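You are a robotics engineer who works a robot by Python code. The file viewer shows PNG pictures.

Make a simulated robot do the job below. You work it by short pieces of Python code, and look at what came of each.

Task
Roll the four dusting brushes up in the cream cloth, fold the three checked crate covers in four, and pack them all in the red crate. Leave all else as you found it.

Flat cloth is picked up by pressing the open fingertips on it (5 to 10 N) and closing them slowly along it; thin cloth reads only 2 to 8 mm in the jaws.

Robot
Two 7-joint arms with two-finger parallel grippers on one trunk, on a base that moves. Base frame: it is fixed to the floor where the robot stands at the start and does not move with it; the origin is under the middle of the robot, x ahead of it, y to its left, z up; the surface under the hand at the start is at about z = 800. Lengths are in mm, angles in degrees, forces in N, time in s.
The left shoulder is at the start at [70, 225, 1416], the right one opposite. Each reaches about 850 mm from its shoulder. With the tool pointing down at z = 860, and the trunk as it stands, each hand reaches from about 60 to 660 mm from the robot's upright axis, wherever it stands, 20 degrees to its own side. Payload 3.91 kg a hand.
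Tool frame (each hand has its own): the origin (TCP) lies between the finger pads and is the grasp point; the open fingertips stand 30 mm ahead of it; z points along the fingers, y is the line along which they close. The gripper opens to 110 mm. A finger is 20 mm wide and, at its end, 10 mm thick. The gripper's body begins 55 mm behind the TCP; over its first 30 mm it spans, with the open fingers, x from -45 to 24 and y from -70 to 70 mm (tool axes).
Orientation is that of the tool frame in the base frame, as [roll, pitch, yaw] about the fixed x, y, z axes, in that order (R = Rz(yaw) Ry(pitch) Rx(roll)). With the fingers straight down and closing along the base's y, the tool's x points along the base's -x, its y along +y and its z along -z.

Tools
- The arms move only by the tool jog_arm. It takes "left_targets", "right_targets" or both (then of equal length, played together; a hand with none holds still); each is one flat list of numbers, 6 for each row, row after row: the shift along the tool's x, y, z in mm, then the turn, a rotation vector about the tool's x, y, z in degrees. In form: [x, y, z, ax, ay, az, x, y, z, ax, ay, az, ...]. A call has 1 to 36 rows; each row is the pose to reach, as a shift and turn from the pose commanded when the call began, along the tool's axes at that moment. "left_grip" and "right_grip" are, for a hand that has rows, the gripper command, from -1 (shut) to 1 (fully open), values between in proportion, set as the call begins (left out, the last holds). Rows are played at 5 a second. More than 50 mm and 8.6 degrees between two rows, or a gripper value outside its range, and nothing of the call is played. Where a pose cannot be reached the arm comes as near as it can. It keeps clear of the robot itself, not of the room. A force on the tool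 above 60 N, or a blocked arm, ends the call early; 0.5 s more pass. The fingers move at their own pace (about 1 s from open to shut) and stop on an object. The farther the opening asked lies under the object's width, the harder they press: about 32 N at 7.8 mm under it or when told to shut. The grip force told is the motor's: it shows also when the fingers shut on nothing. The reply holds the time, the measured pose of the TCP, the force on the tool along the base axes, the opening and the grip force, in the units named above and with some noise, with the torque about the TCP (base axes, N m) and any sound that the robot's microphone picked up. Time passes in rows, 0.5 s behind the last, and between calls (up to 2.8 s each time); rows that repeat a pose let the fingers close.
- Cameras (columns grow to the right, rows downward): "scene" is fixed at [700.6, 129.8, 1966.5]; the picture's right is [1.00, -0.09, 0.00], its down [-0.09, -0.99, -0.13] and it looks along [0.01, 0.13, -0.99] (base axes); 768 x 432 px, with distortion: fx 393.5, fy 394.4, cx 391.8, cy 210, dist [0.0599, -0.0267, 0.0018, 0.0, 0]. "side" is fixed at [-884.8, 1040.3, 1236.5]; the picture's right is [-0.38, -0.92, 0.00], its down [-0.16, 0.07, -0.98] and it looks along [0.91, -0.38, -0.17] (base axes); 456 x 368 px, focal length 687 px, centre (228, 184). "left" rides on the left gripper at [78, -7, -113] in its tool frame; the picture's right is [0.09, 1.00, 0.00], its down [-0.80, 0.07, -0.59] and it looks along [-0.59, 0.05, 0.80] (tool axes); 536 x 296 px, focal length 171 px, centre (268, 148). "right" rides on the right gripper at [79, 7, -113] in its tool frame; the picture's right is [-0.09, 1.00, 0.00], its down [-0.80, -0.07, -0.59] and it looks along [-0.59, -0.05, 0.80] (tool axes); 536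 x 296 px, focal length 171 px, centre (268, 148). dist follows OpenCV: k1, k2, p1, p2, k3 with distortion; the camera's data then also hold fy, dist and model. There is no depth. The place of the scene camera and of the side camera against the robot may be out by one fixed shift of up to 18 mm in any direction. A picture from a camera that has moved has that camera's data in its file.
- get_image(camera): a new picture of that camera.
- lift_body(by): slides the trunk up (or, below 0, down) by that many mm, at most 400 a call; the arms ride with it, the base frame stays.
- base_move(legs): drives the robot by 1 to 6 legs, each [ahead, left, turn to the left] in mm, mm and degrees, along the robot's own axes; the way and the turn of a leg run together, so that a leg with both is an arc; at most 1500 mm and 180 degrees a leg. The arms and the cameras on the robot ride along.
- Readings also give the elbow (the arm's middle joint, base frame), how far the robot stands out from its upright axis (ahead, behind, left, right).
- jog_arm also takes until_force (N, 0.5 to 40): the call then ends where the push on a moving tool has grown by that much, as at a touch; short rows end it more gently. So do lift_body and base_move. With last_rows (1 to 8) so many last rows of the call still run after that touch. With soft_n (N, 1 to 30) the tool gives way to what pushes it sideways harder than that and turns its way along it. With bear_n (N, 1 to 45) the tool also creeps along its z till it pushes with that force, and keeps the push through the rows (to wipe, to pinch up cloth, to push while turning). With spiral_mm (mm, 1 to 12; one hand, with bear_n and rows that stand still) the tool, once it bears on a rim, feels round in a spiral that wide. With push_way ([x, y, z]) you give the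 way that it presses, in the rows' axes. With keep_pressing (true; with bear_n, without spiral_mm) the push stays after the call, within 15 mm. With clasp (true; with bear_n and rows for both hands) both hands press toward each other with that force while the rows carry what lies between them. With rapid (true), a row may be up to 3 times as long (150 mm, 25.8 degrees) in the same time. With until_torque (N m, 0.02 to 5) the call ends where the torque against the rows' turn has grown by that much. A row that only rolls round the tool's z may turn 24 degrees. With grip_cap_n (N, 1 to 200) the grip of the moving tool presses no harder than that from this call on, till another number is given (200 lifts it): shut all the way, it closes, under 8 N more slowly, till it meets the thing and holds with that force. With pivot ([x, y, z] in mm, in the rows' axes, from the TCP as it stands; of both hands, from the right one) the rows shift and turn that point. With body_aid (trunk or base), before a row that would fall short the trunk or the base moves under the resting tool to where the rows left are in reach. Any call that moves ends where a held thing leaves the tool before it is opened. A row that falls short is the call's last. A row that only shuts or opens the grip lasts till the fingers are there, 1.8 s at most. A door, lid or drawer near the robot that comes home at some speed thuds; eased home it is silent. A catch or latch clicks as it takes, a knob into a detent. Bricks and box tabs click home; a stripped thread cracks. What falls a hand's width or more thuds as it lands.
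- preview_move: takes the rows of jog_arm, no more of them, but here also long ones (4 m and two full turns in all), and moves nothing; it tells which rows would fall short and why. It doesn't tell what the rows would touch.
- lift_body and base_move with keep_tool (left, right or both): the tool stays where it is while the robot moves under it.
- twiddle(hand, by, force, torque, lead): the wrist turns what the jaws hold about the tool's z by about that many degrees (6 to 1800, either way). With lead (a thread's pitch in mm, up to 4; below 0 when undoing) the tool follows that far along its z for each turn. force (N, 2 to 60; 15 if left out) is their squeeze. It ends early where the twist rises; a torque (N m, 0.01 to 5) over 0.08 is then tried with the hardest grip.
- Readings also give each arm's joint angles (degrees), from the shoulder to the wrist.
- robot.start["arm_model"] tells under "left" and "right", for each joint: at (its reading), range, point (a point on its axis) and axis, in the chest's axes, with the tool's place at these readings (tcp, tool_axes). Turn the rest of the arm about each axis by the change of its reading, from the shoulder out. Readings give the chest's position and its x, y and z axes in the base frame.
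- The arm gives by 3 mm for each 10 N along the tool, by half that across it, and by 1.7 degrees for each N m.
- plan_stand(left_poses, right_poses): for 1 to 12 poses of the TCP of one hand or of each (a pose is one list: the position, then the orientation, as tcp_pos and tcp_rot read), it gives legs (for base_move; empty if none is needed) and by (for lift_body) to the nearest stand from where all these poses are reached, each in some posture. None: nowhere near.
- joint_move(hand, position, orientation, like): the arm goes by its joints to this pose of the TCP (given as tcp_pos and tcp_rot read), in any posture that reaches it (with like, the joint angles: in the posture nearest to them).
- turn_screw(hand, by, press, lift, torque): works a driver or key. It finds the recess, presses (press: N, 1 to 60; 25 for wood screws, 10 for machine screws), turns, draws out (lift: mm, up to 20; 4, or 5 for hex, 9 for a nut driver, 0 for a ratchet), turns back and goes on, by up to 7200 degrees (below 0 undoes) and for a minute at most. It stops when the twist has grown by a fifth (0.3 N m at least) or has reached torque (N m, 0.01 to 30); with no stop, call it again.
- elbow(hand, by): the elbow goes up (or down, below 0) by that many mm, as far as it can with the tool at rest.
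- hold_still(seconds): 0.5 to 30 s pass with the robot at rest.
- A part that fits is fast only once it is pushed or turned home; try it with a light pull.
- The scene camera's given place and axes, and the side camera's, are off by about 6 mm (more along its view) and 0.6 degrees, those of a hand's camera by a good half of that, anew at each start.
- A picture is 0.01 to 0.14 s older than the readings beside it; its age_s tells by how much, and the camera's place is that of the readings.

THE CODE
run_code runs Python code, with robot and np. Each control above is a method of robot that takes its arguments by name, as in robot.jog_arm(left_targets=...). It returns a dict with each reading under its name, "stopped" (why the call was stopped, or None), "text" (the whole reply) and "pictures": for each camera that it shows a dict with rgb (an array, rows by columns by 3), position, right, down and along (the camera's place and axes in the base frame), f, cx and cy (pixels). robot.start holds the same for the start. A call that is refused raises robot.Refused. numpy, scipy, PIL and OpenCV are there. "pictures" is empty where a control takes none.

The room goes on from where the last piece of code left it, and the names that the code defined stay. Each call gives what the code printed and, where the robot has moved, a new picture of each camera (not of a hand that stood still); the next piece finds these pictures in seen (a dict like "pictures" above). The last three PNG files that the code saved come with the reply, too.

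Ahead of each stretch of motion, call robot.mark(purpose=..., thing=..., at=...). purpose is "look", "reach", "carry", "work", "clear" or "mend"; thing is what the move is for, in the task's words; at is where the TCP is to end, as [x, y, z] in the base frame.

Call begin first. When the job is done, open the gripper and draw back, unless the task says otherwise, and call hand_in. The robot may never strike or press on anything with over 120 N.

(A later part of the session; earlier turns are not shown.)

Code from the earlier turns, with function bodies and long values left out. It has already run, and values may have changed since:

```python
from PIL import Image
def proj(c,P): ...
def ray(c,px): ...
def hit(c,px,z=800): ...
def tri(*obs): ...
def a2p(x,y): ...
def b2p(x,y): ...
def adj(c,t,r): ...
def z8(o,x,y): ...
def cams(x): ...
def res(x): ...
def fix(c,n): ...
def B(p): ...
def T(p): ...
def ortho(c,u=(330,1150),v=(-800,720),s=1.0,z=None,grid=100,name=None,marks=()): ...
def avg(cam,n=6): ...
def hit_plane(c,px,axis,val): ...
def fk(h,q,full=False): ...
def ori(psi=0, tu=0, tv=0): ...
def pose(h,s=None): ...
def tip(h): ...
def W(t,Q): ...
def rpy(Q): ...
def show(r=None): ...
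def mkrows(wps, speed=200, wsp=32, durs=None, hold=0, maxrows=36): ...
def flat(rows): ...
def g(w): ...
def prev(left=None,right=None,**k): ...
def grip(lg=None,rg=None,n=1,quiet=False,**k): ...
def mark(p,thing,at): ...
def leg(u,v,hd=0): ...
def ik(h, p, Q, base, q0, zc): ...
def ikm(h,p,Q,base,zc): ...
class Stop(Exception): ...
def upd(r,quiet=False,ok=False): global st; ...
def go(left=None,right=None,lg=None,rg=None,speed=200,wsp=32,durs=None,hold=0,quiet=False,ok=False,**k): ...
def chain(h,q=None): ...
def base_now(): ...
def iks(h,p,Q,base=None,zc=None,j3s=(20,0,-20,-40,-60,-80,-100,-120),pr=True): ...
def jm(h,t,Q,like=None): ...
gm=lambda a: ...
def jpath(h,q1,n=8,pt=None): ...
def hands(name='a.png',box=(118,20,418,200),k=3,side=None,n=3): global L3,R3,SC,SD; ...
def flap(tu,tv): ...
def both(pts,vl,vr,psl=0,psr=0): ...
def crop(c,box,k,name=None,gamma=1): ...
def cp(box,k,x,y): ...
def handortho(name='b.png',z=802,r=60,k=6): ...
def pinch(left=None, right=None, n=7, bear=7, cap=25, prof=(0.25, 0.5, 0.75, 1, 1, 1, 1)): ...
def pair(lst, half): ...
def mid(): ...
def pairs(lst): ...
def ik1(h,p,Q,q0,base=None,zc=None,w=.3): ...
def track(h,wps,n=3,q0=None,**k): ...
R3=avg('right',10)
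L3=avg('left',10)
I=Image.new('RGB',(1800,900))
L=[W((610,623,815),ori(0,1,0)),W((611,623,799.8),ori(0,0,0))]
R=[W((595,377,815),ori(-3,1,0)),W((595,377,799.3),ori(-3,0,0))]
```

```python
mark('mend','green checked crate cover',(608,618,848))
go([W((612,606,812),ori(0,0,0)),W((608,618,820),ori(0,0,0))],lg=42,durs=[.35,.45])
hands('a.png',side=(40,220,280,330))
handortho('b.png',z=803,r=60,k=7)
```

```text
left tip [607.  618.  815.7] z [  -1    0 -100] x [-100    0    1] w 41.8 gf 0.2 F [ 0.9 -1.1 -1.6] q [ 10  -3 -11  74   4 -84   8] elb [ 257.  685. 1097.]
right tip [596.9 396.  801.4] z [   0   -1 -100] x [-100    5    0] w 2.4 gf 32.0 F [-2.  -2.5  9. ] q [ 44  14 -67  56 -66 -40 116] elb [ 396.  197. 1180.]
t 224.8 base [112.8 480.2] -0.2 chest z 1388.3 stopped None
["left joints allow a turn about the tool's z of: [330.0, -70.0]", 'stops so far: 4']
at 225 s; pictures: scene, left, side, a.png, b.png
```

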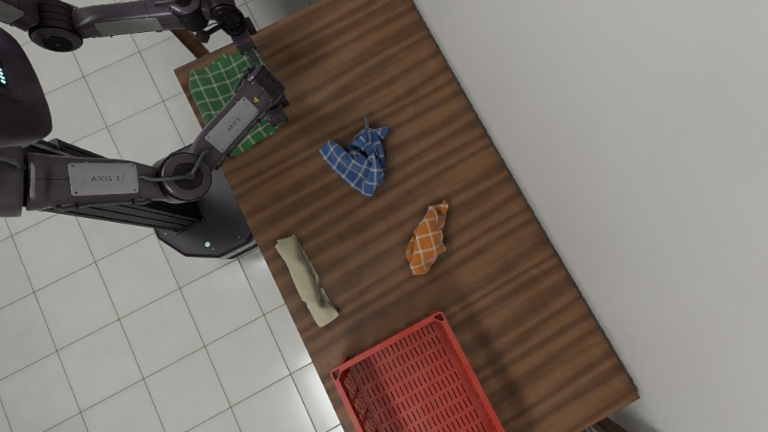

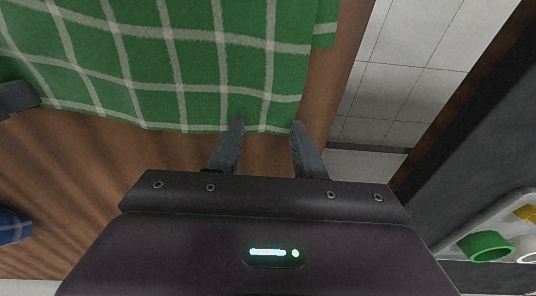

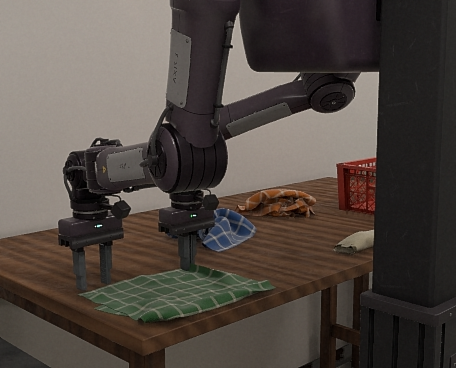

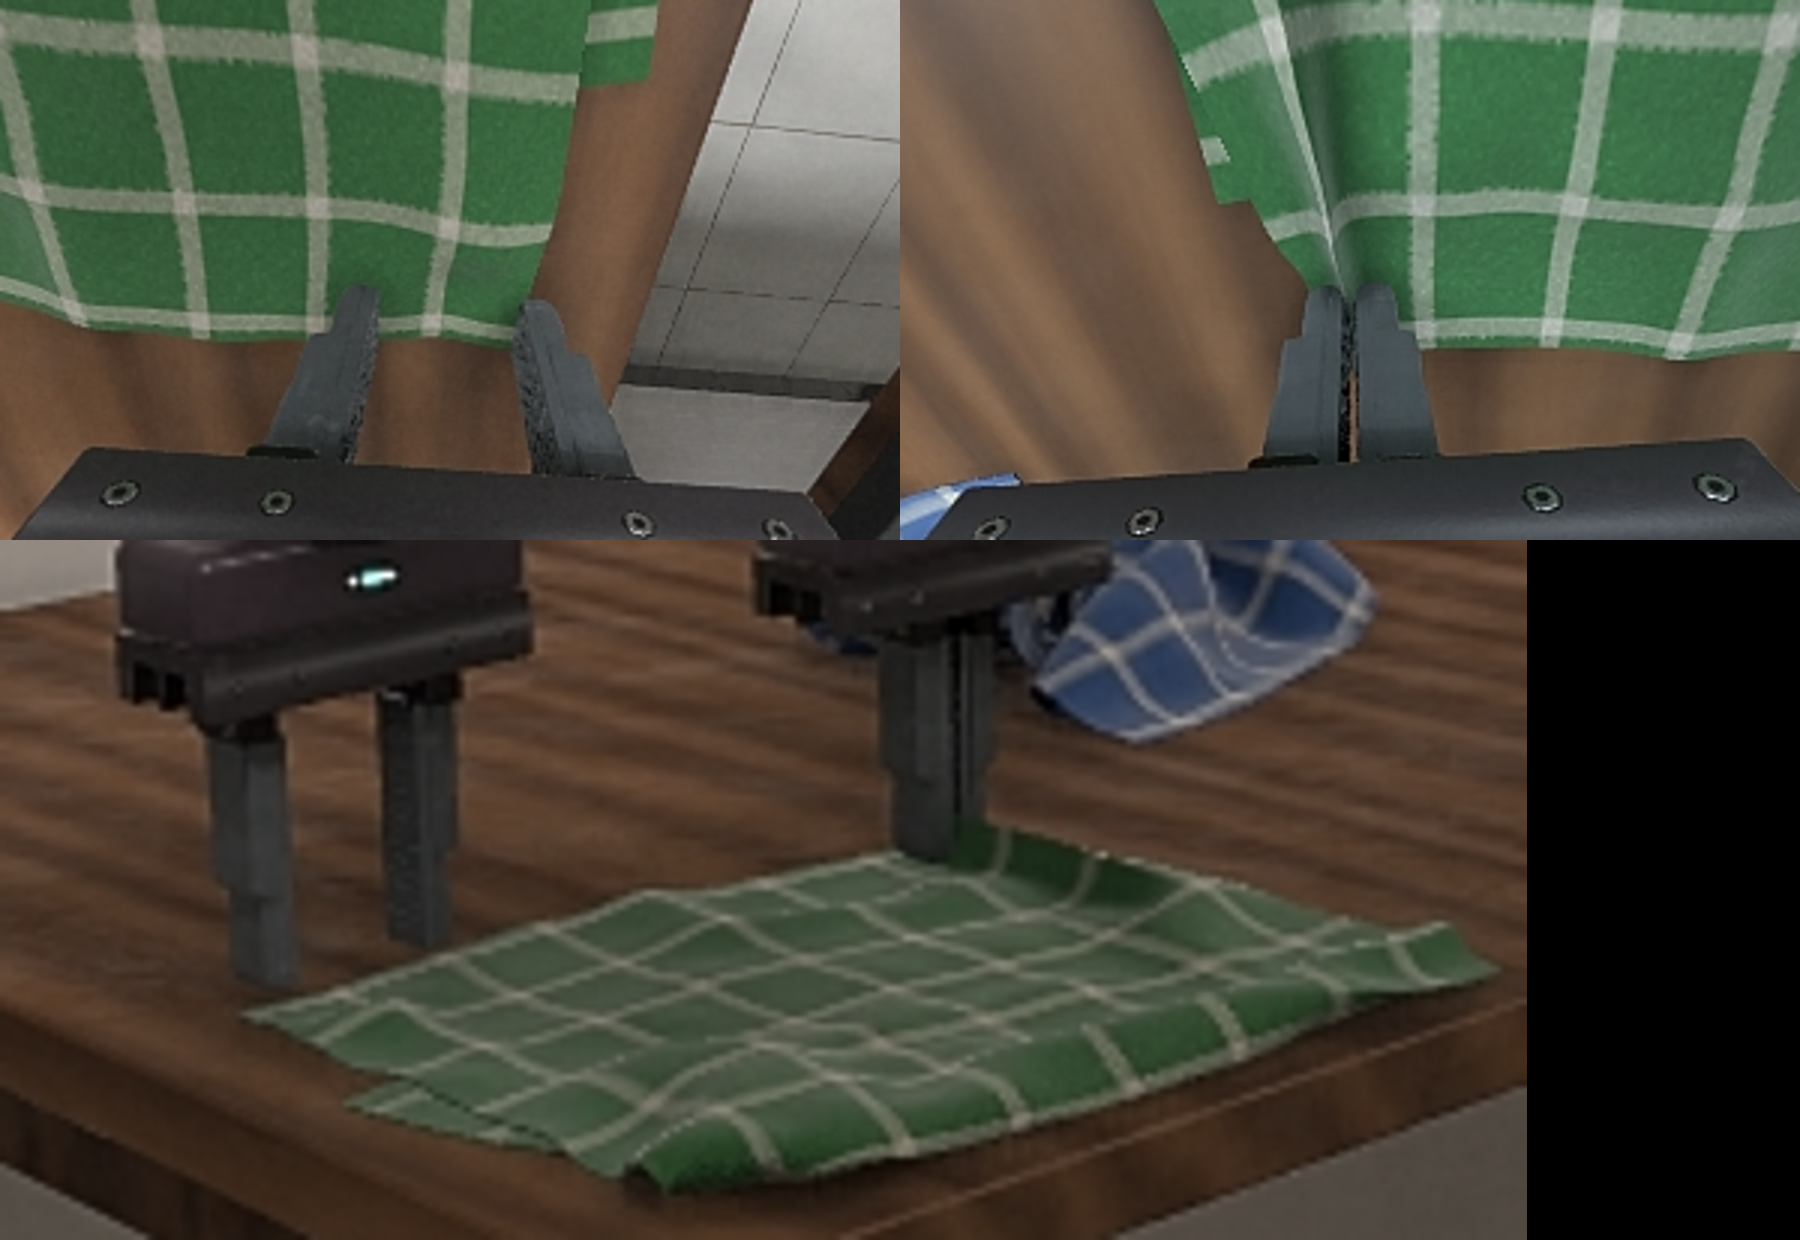

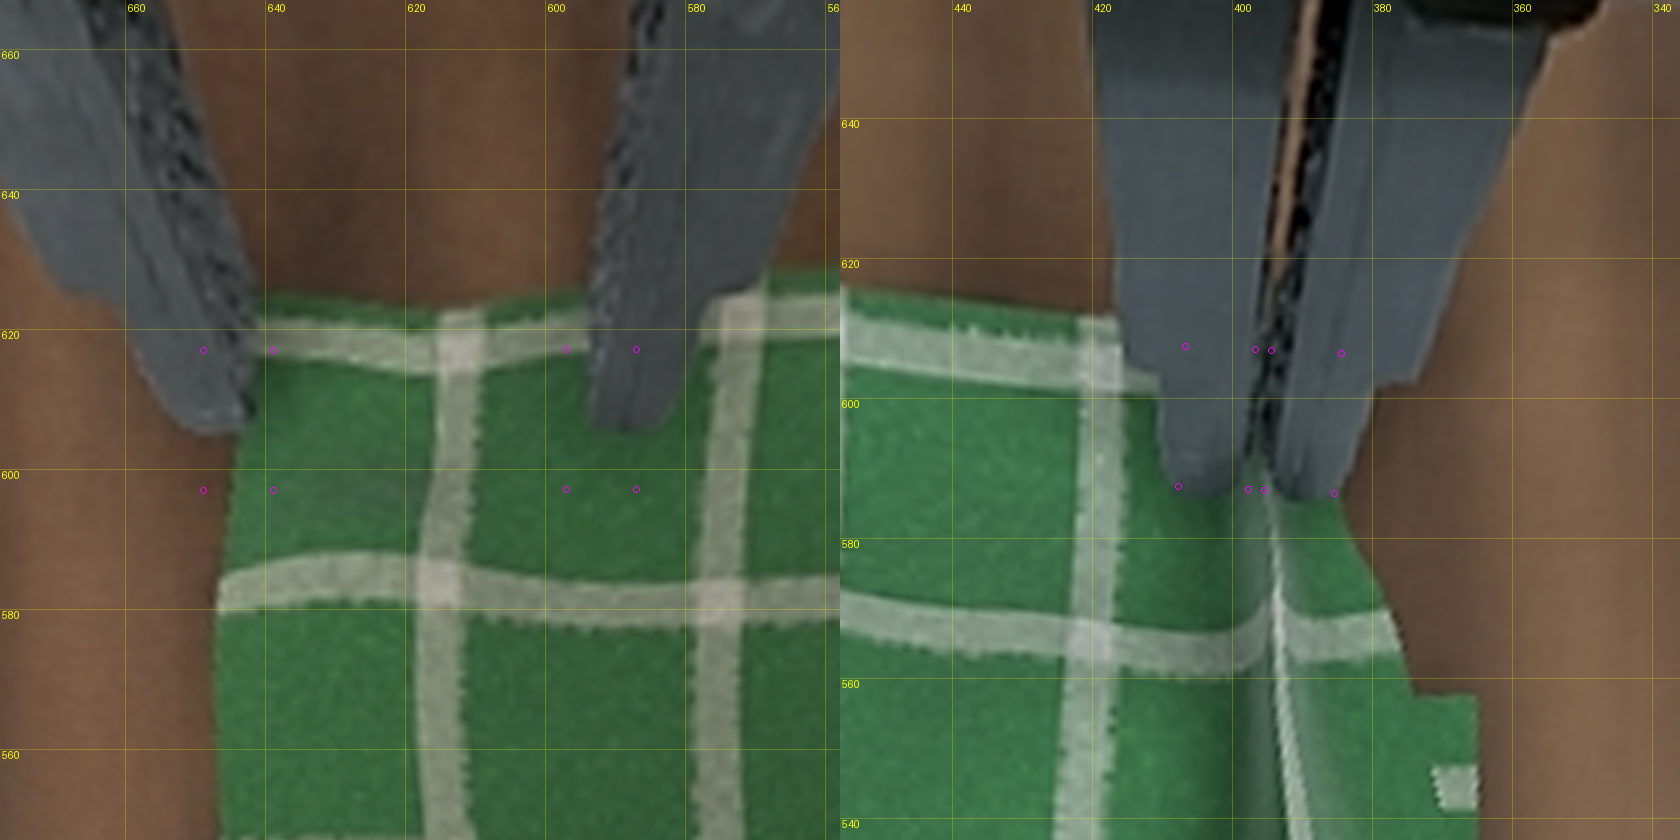

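```python
mark('mend','green checked crate cover',(609,611,830))
go([W((609,611,810),ori(0,0,0)),W((609,611,799.8),ori(0,0,0))],lg=47,durs=[.35,.35],quiet=True)
pinch(left=(0,-21))
hands('a.png',side=(40,220,280,330))
```

```text
left tip [610.  589.5 802.6] z [   1    0 -100] x [-100    0   -1] w 2.4 gf 27.0 F [2.1 0.7 5.7] q [ 12  -4 -15  69   6 -81  10] elb [ 266.  678. 1100.]
right tip [596.8 396.1 801.4] z [   0   -1 -100] x [-100    5    0] w 2.4 gf 32.1 F [-1.5 -2.4  8.7] q [ 44  14 -67  56 -66 -40 116] elb [ 396.  197. 1181.]
t 227.5 base [112.8 480.2] -0.2 chest z 1388.3 stopped None
["left joints allow a turn about the tool's z of: [330.0, -40.0]", 'stops so far: 4']
at 228 s; pictures: scene, left, side, a.png
```

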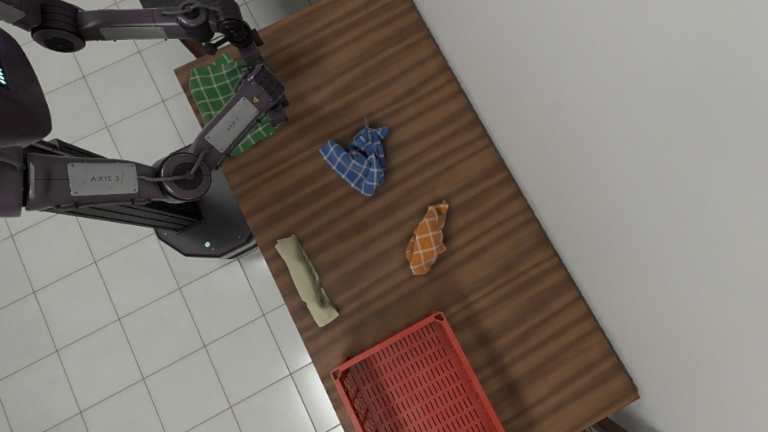

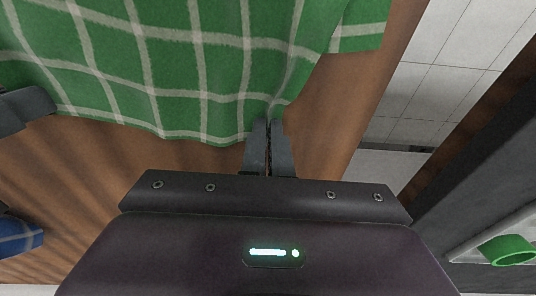

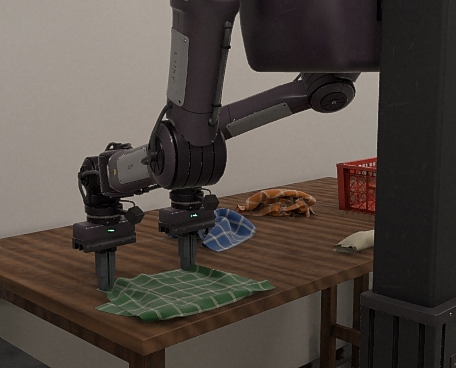

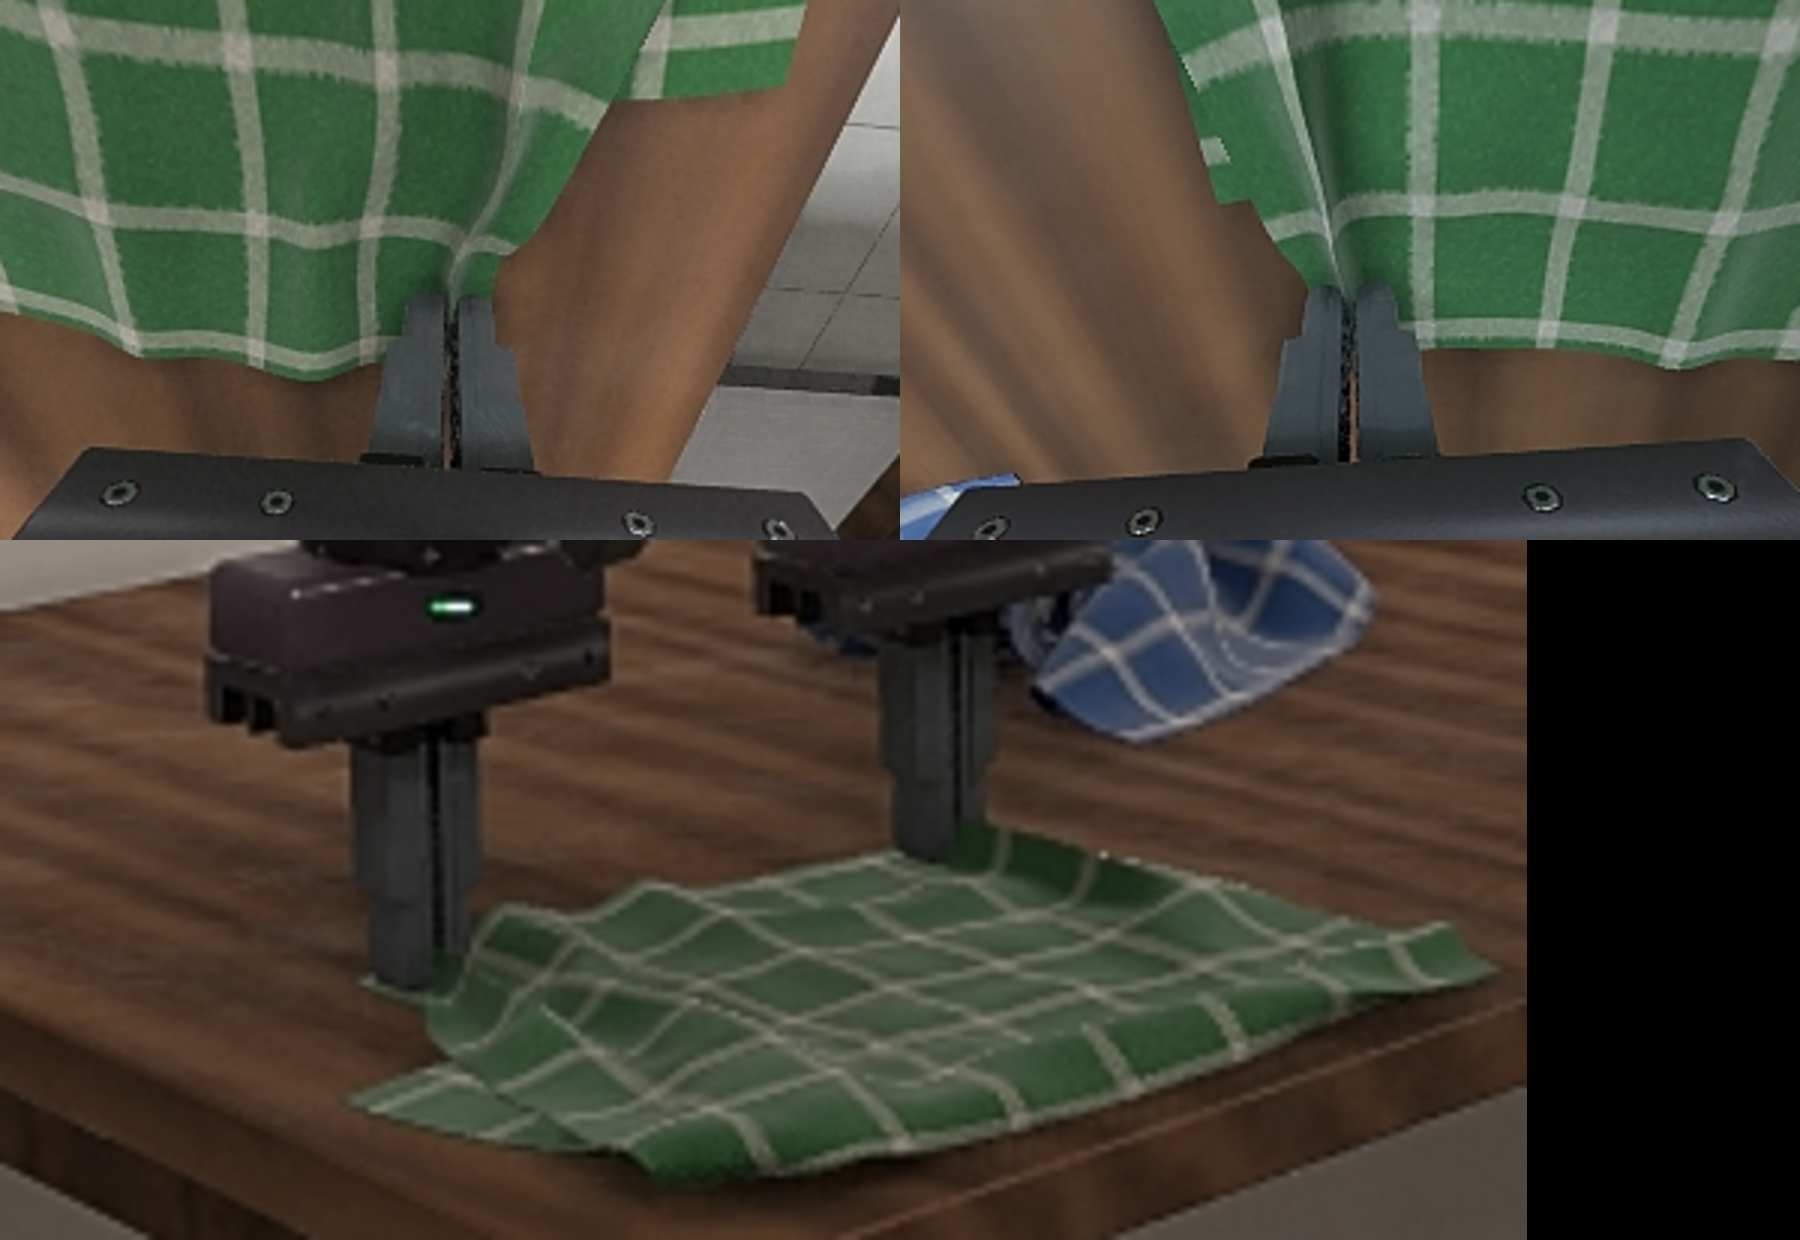

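```python
VL,VR=602,397
up=[(615,880,14),(660,1050,38),(755,1222,55)]
half=[(700,1186,55),(600,1085,52),(492,977,48)]
back=[(535,972,44),(630,935,36),(700,870,30),(724,822,26)]
L,R=both(up+half+back,VL,VR)
track('left',L,1);track('right',R,1)
L,R=both(up+half,VL,VR)
r=prev(L,R)
```

```text
l [  3   2 -19  91   8 -80  11] 0.0 [ 218.  709. 1091.]
l [  6  16 -28 115  15 -80  18] 0.0 [ 235.  775. 1102.]
l [ 27  13 -26 112  13 -81  16] 0.0 [ 333.  760. 1135.]
l [ 19  23 -33 122  18 -80  22] 0.0 [ 293.  810. 1130.]
l [ 22  45 -67 130  50 -72  26] 0.0 [ 274.  902. 1184.]
l [  7  43 -81 126  74 -53  12] 0.0 [ 215.  893. 1159.]
l [  5  43 -67 123  51 -62  25] 0.0 [ 214.  893. 1158.]
l [ -1  19 -32 106  14 -64  25] 0.0 [ 196.  791. 1102.]
l [ 11   8 -25  80   3 -59  24] 0.0 [ 257.  735. 1100.]
l [ 18   3 -23  62   0 -54  24] 0.0 [ 297.  713. 1111.]
r [ 44  24 -66  80 -67 -49 123] 0.0 [ 383.  147. 1191.]
r [ 49  31 -60 105 -76 -64 135] 0.0 [ 390.  115. 1221.]
r [ 64  28 -54 101 -76 -65 130] 0.0 [ 433.  127. 1281.]
r [ 65  32 -63 111 -83 -66 147] 0.0 [ 425.  109. 1286.]
r [ 51  36 -71 123 -81 -80 155] 0.0 [ 384.   94. 1232.]
r [  58   32 -106  123  -68  -88  171] 0.0 [ 403.  108. 1245.]
r [  71   31 -113  119  -58  -73  167] 0.0 [ 431.  113. 1295.]
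r [  76   29 -114  100  -43  -50  149] 0.0 [ 444.  125. 1315.]
r [  72   19 -115   74  -37  -32  139] 0.0 [ 454.  172. 1290.]
r [  66   11 -115   54  -35  -22  133] 0.0 [ 452.  215. 1261.]
24 rows: every row is in reach
at 228 s; pictures: scene, side
```

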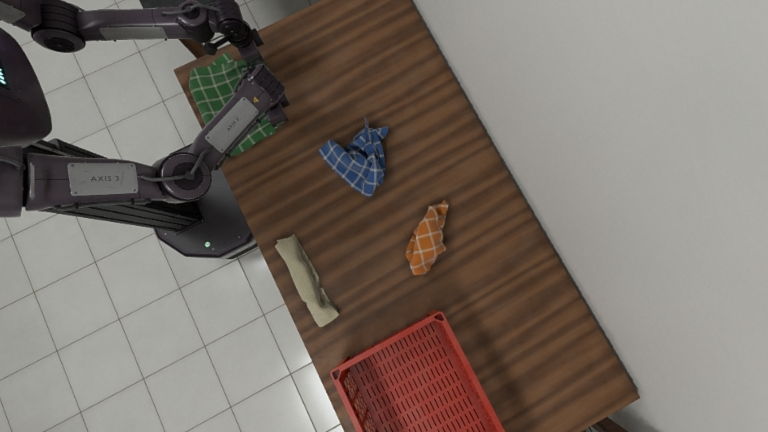

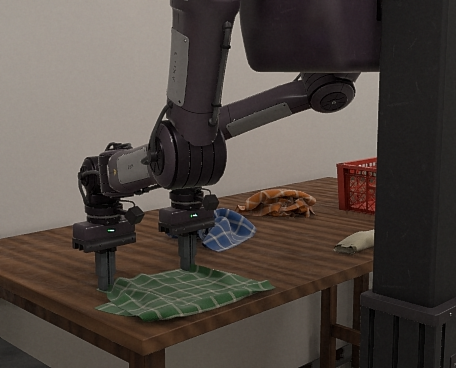

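```python
L,R=both([(615,880,16),(665,1050,42),(765,1228,58)],VL,VR)
mark('mend','green checked crate cover',(740,602,1244))
go(L,R,speed=190)
SD=avg('side',2);SC=avg('scene',2)
crop(SD,(0,0,300,330),3,'a.png',gamma=.7)
```

```text
left tip [ 767.6  603.1 1223.2] z [ 85   0 -53] x [-53   0 -85] w 2.4 gf 27.4 F [ 2.6 -3.5 -2.9] q [ 26  13 -27 112  16 -78  14] elb [ 333.  764. 1133.]
right tip [ 764.7  393.2 1223.9] z [ 85   0 -53] x [-53   1 -85] w 2.4 gf 31.5 F [ 1.4  1.6 -0.7] q [ 63  30 -54 104 -70 -67 126] elb [ 430.  115. 1279.]
t 231.4 base [112.8 480.2] -0.2 chest z 1388.2 stopped None
["left joints allow a turn about the tool's z of: [340.0, -110.0]", "right joints allow a turn about the tool's z of: [210.0, -350.0]", 'stops so far: 4']
at 232 s; pictures: scene, right, left, side, a.png
```

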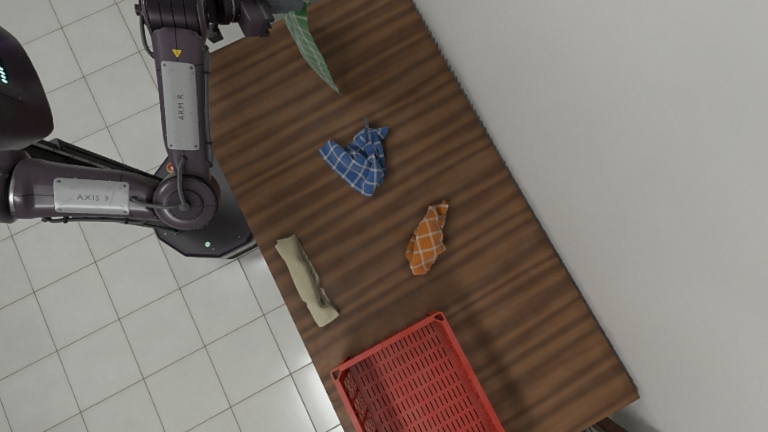

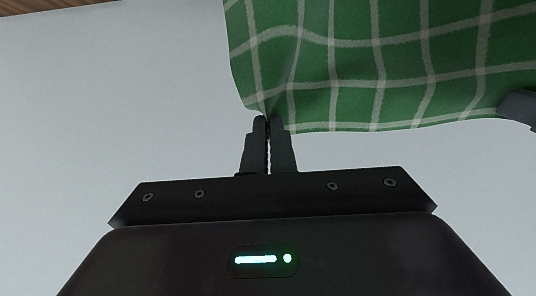

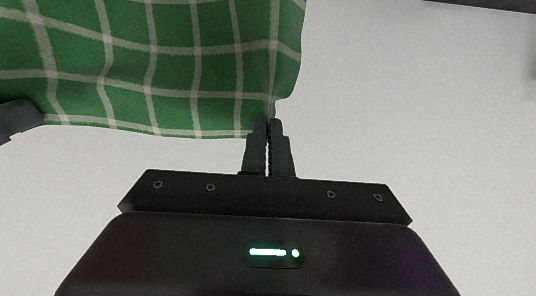

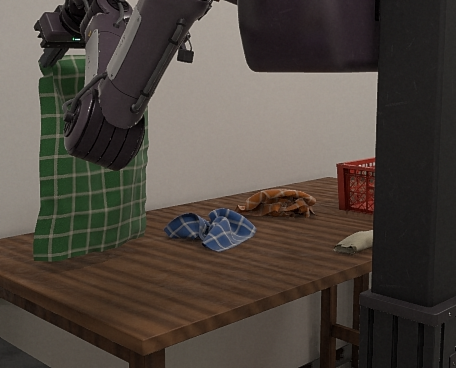

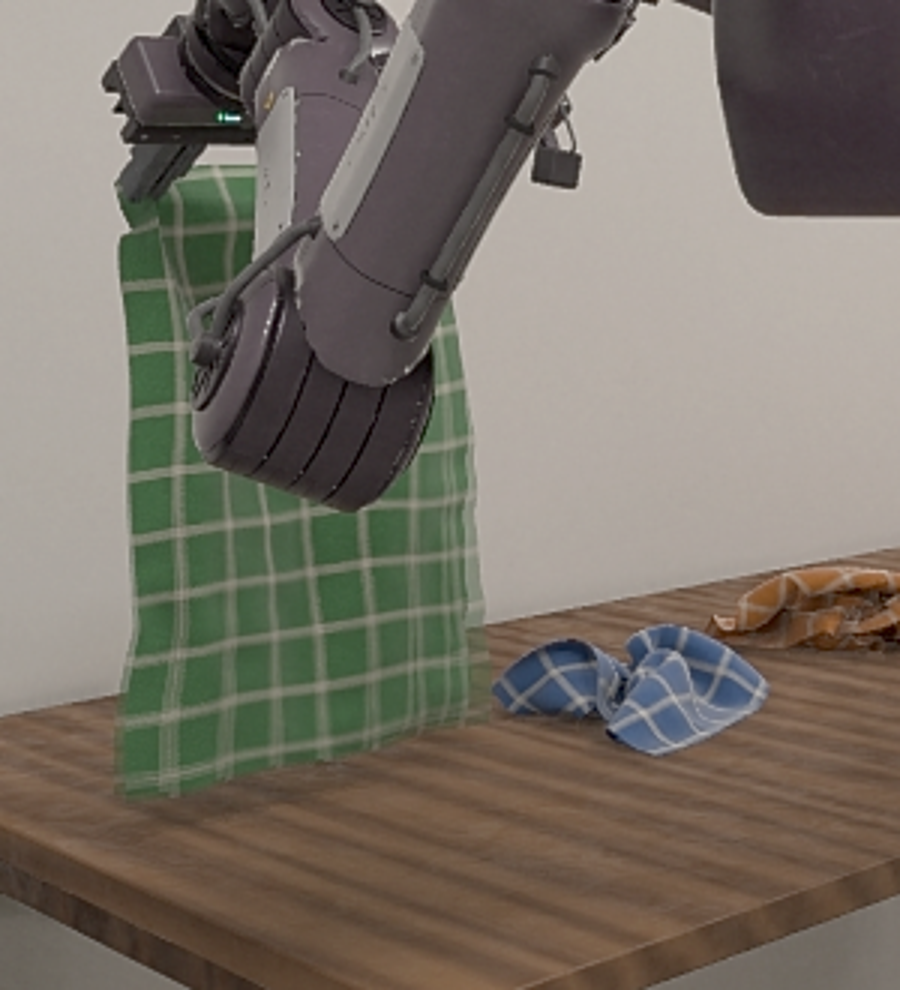

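```python
L,R=both([(712,1190,56),(605,1087,52),(495,977,47)],603,396)
mark('work','green checked crate cover',(473,603,997))
go(L,R,speed=170)
hands('a.png',box=(68,0,468,296),k=2,side=(0,120,280,340),n=5)
ortho(SC,(450,850),(280,700),2.4,grid=50,name='b.png')
```

```text
left tip [493.8 602.2 978. ] z [ 73   0 -68] x [-68   0 -73] w 2.4 gf 27.5 F [ 2.1 -2.8 -0.6] q [  28   44 -104  126   84  -61   19] elb [ 288.  898. 1183.]
right tip [494.7 396.  977.5] z [ 73   0 -68] x [-68   0 -73] w 2.4 gf 32.0 F [0.5 0.2 0.8] q [  64   35 -114  126  -44  -87  154] elb [ 413.   94. 1269.]
t 235.9 base [112.8 480.2] -0.2 chest z 1387.4 stopped None
["left joints allow a turn about the tool's z of: [190.0, -190.0]", "right joints allow a turn about the tool's z of: [90.0, -350.0]", 'stops so far: 4']
at 236 s; pictures: scene, right, left, side, a.png, b.png
```

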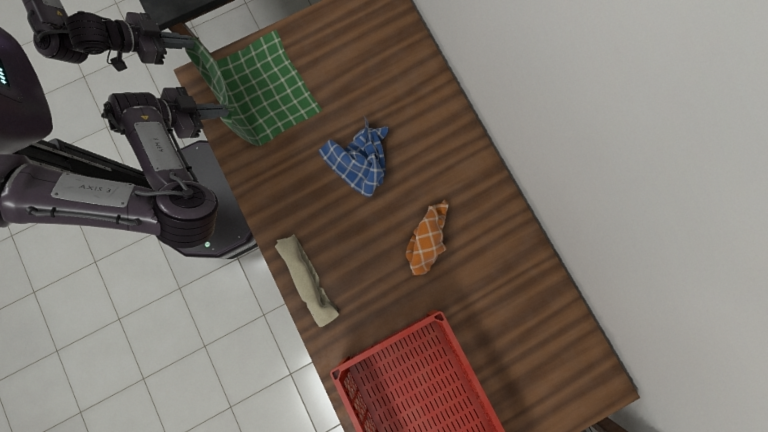

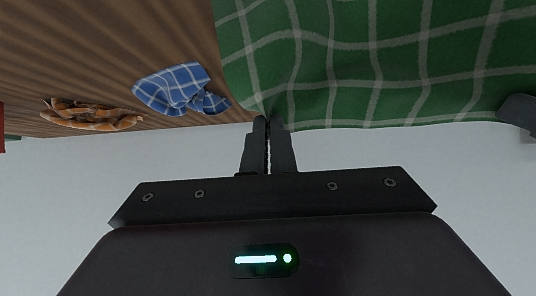

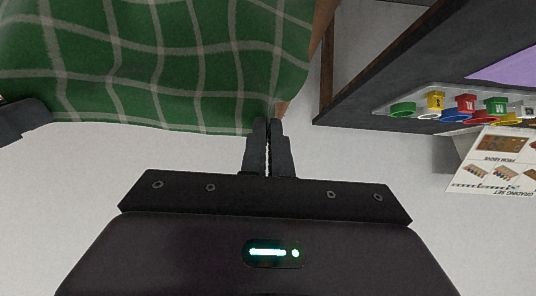

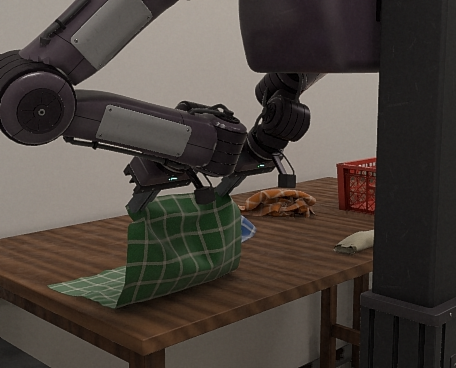

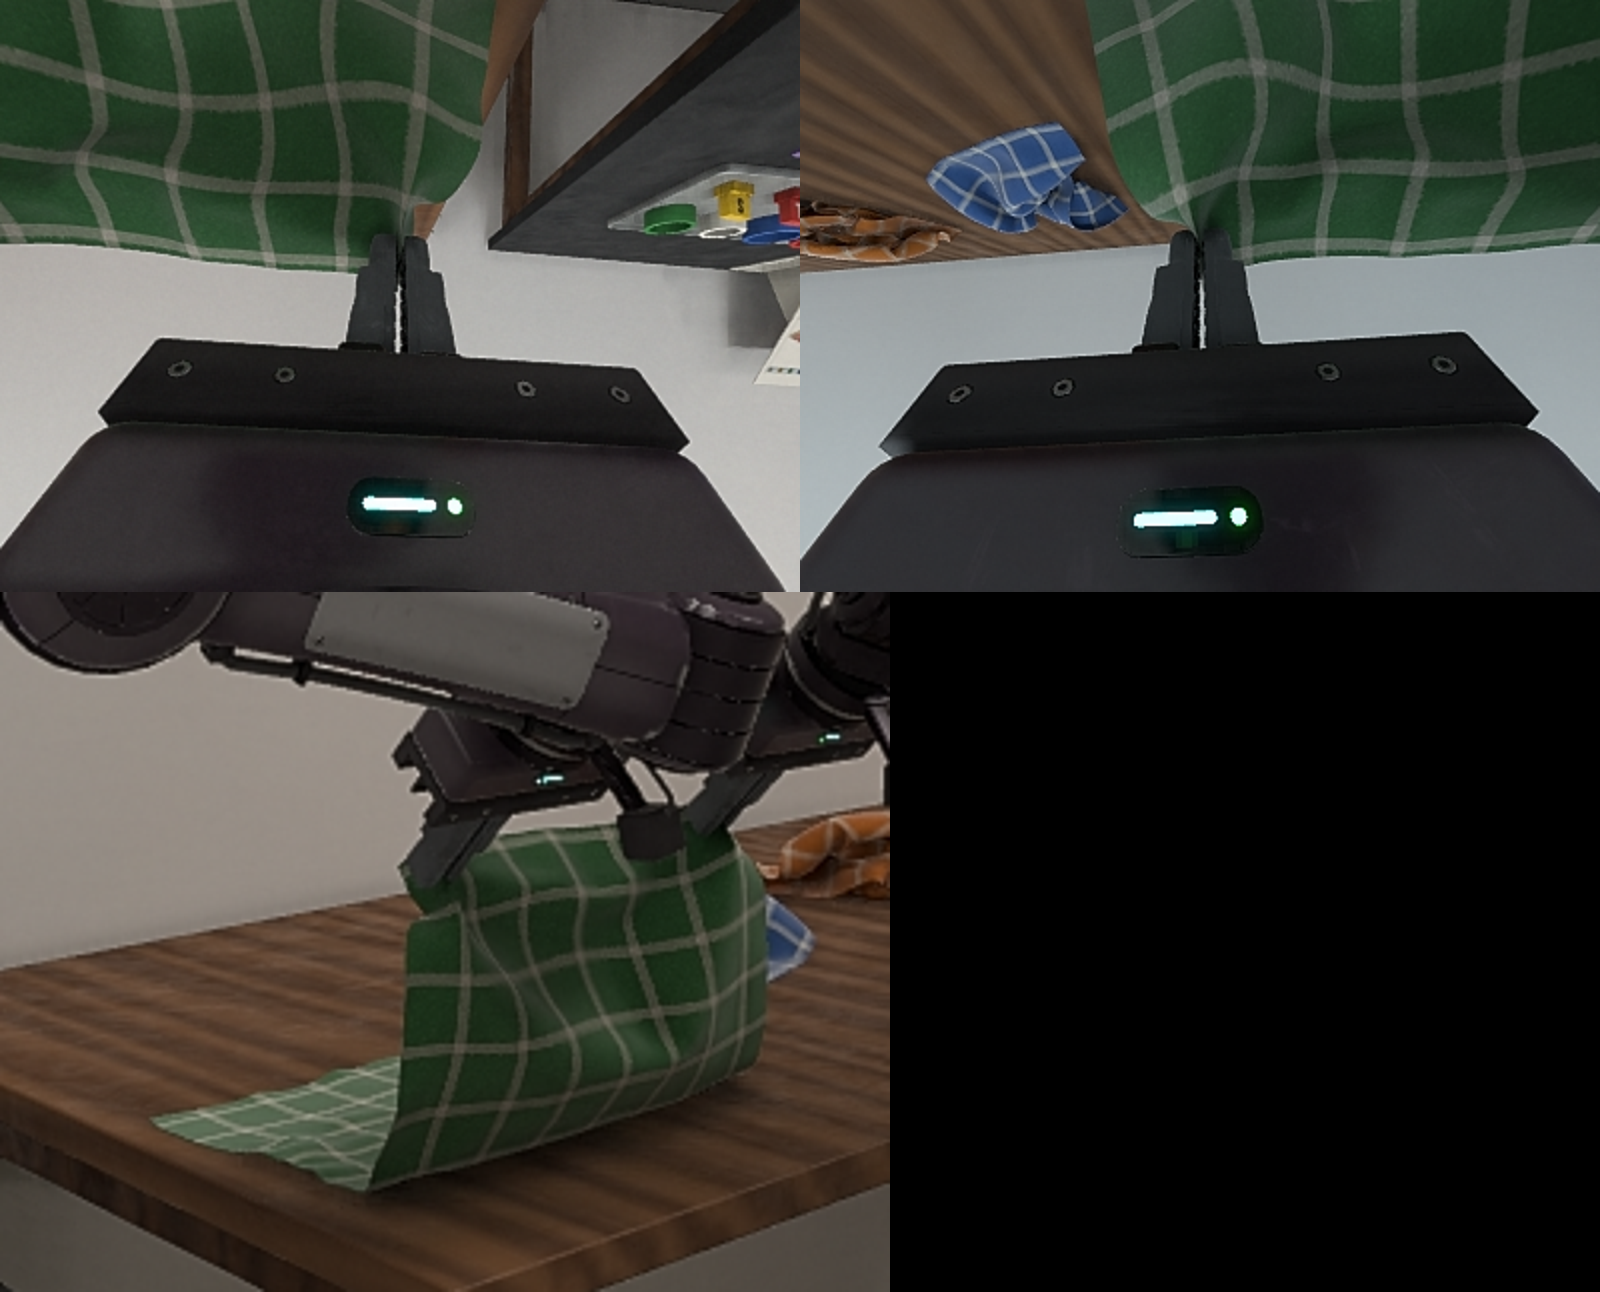

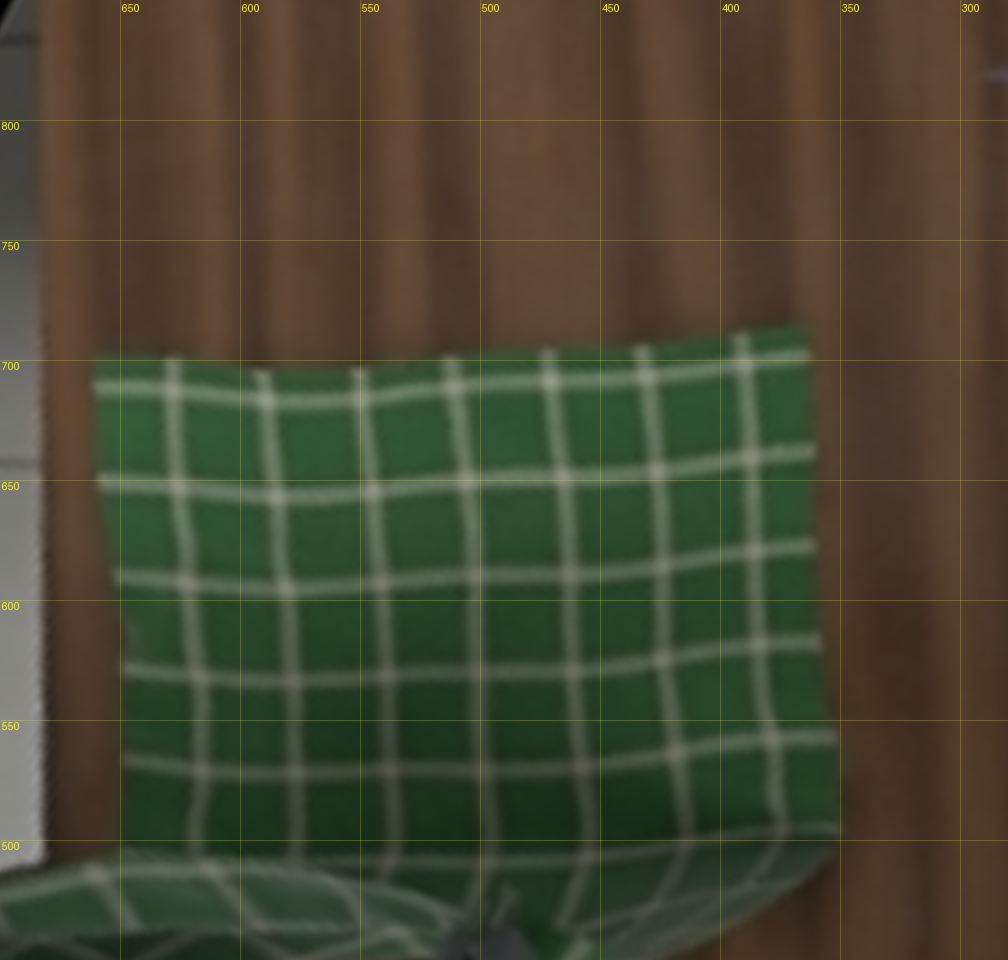

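```python
L=[W((530,604,968),ori(0,43,0)),W((607,607,922),ori(0,35,0)),W((655,609,866),ori(0,27,0)),W((673,609,815),ori(0,20,0))]
R=[W((533,398,968),ori(0,43,0)),W((614,402,922),ori(0,35,0)),W((664,405,866),ori(0,27,0)),W((682,405,815),ori(0,20,0))]
mark('work','green checked crate cover',(663,609,843))
go(L,R,speed=[170,170,140,100])
hands('a.png',box=(68,0,468,296),k=2,side=(0,170,280,340),n=5)
handortho('b.png',z=804,r=70,k=6)
```

```text
left tip [673.5 610.7 815. ] z [ 34   0 -94] x [-94   0 -34] w 2.4 gf 27.4 F [ 2.1 -2.  -2.3] q [ 17  15 -32  72 -22 -60  53] elb [ 289.  769. 1114.]
right tip [682.7 403.9 814.1] z [ 33   0 -94] x [-94   0 -33] w 2.4 gf 31.9 F [-0.8  1.8 -0.6] q [ 59  16 -98  60 -43 -30 125] elb [ 436.  190. 1234.]
t 239.2 base [112.8 480.2] -0.2 chest z 1388.8 stopped None
["left joints allow a turn about the tool's z of: [330.0, -110.0]", "right joints allow a turn about the tool's z of: [170.0, -330.0]", 'stops so far: 4']
at 239 s; pictures: scene, right, left, side, a.png, b.png
```

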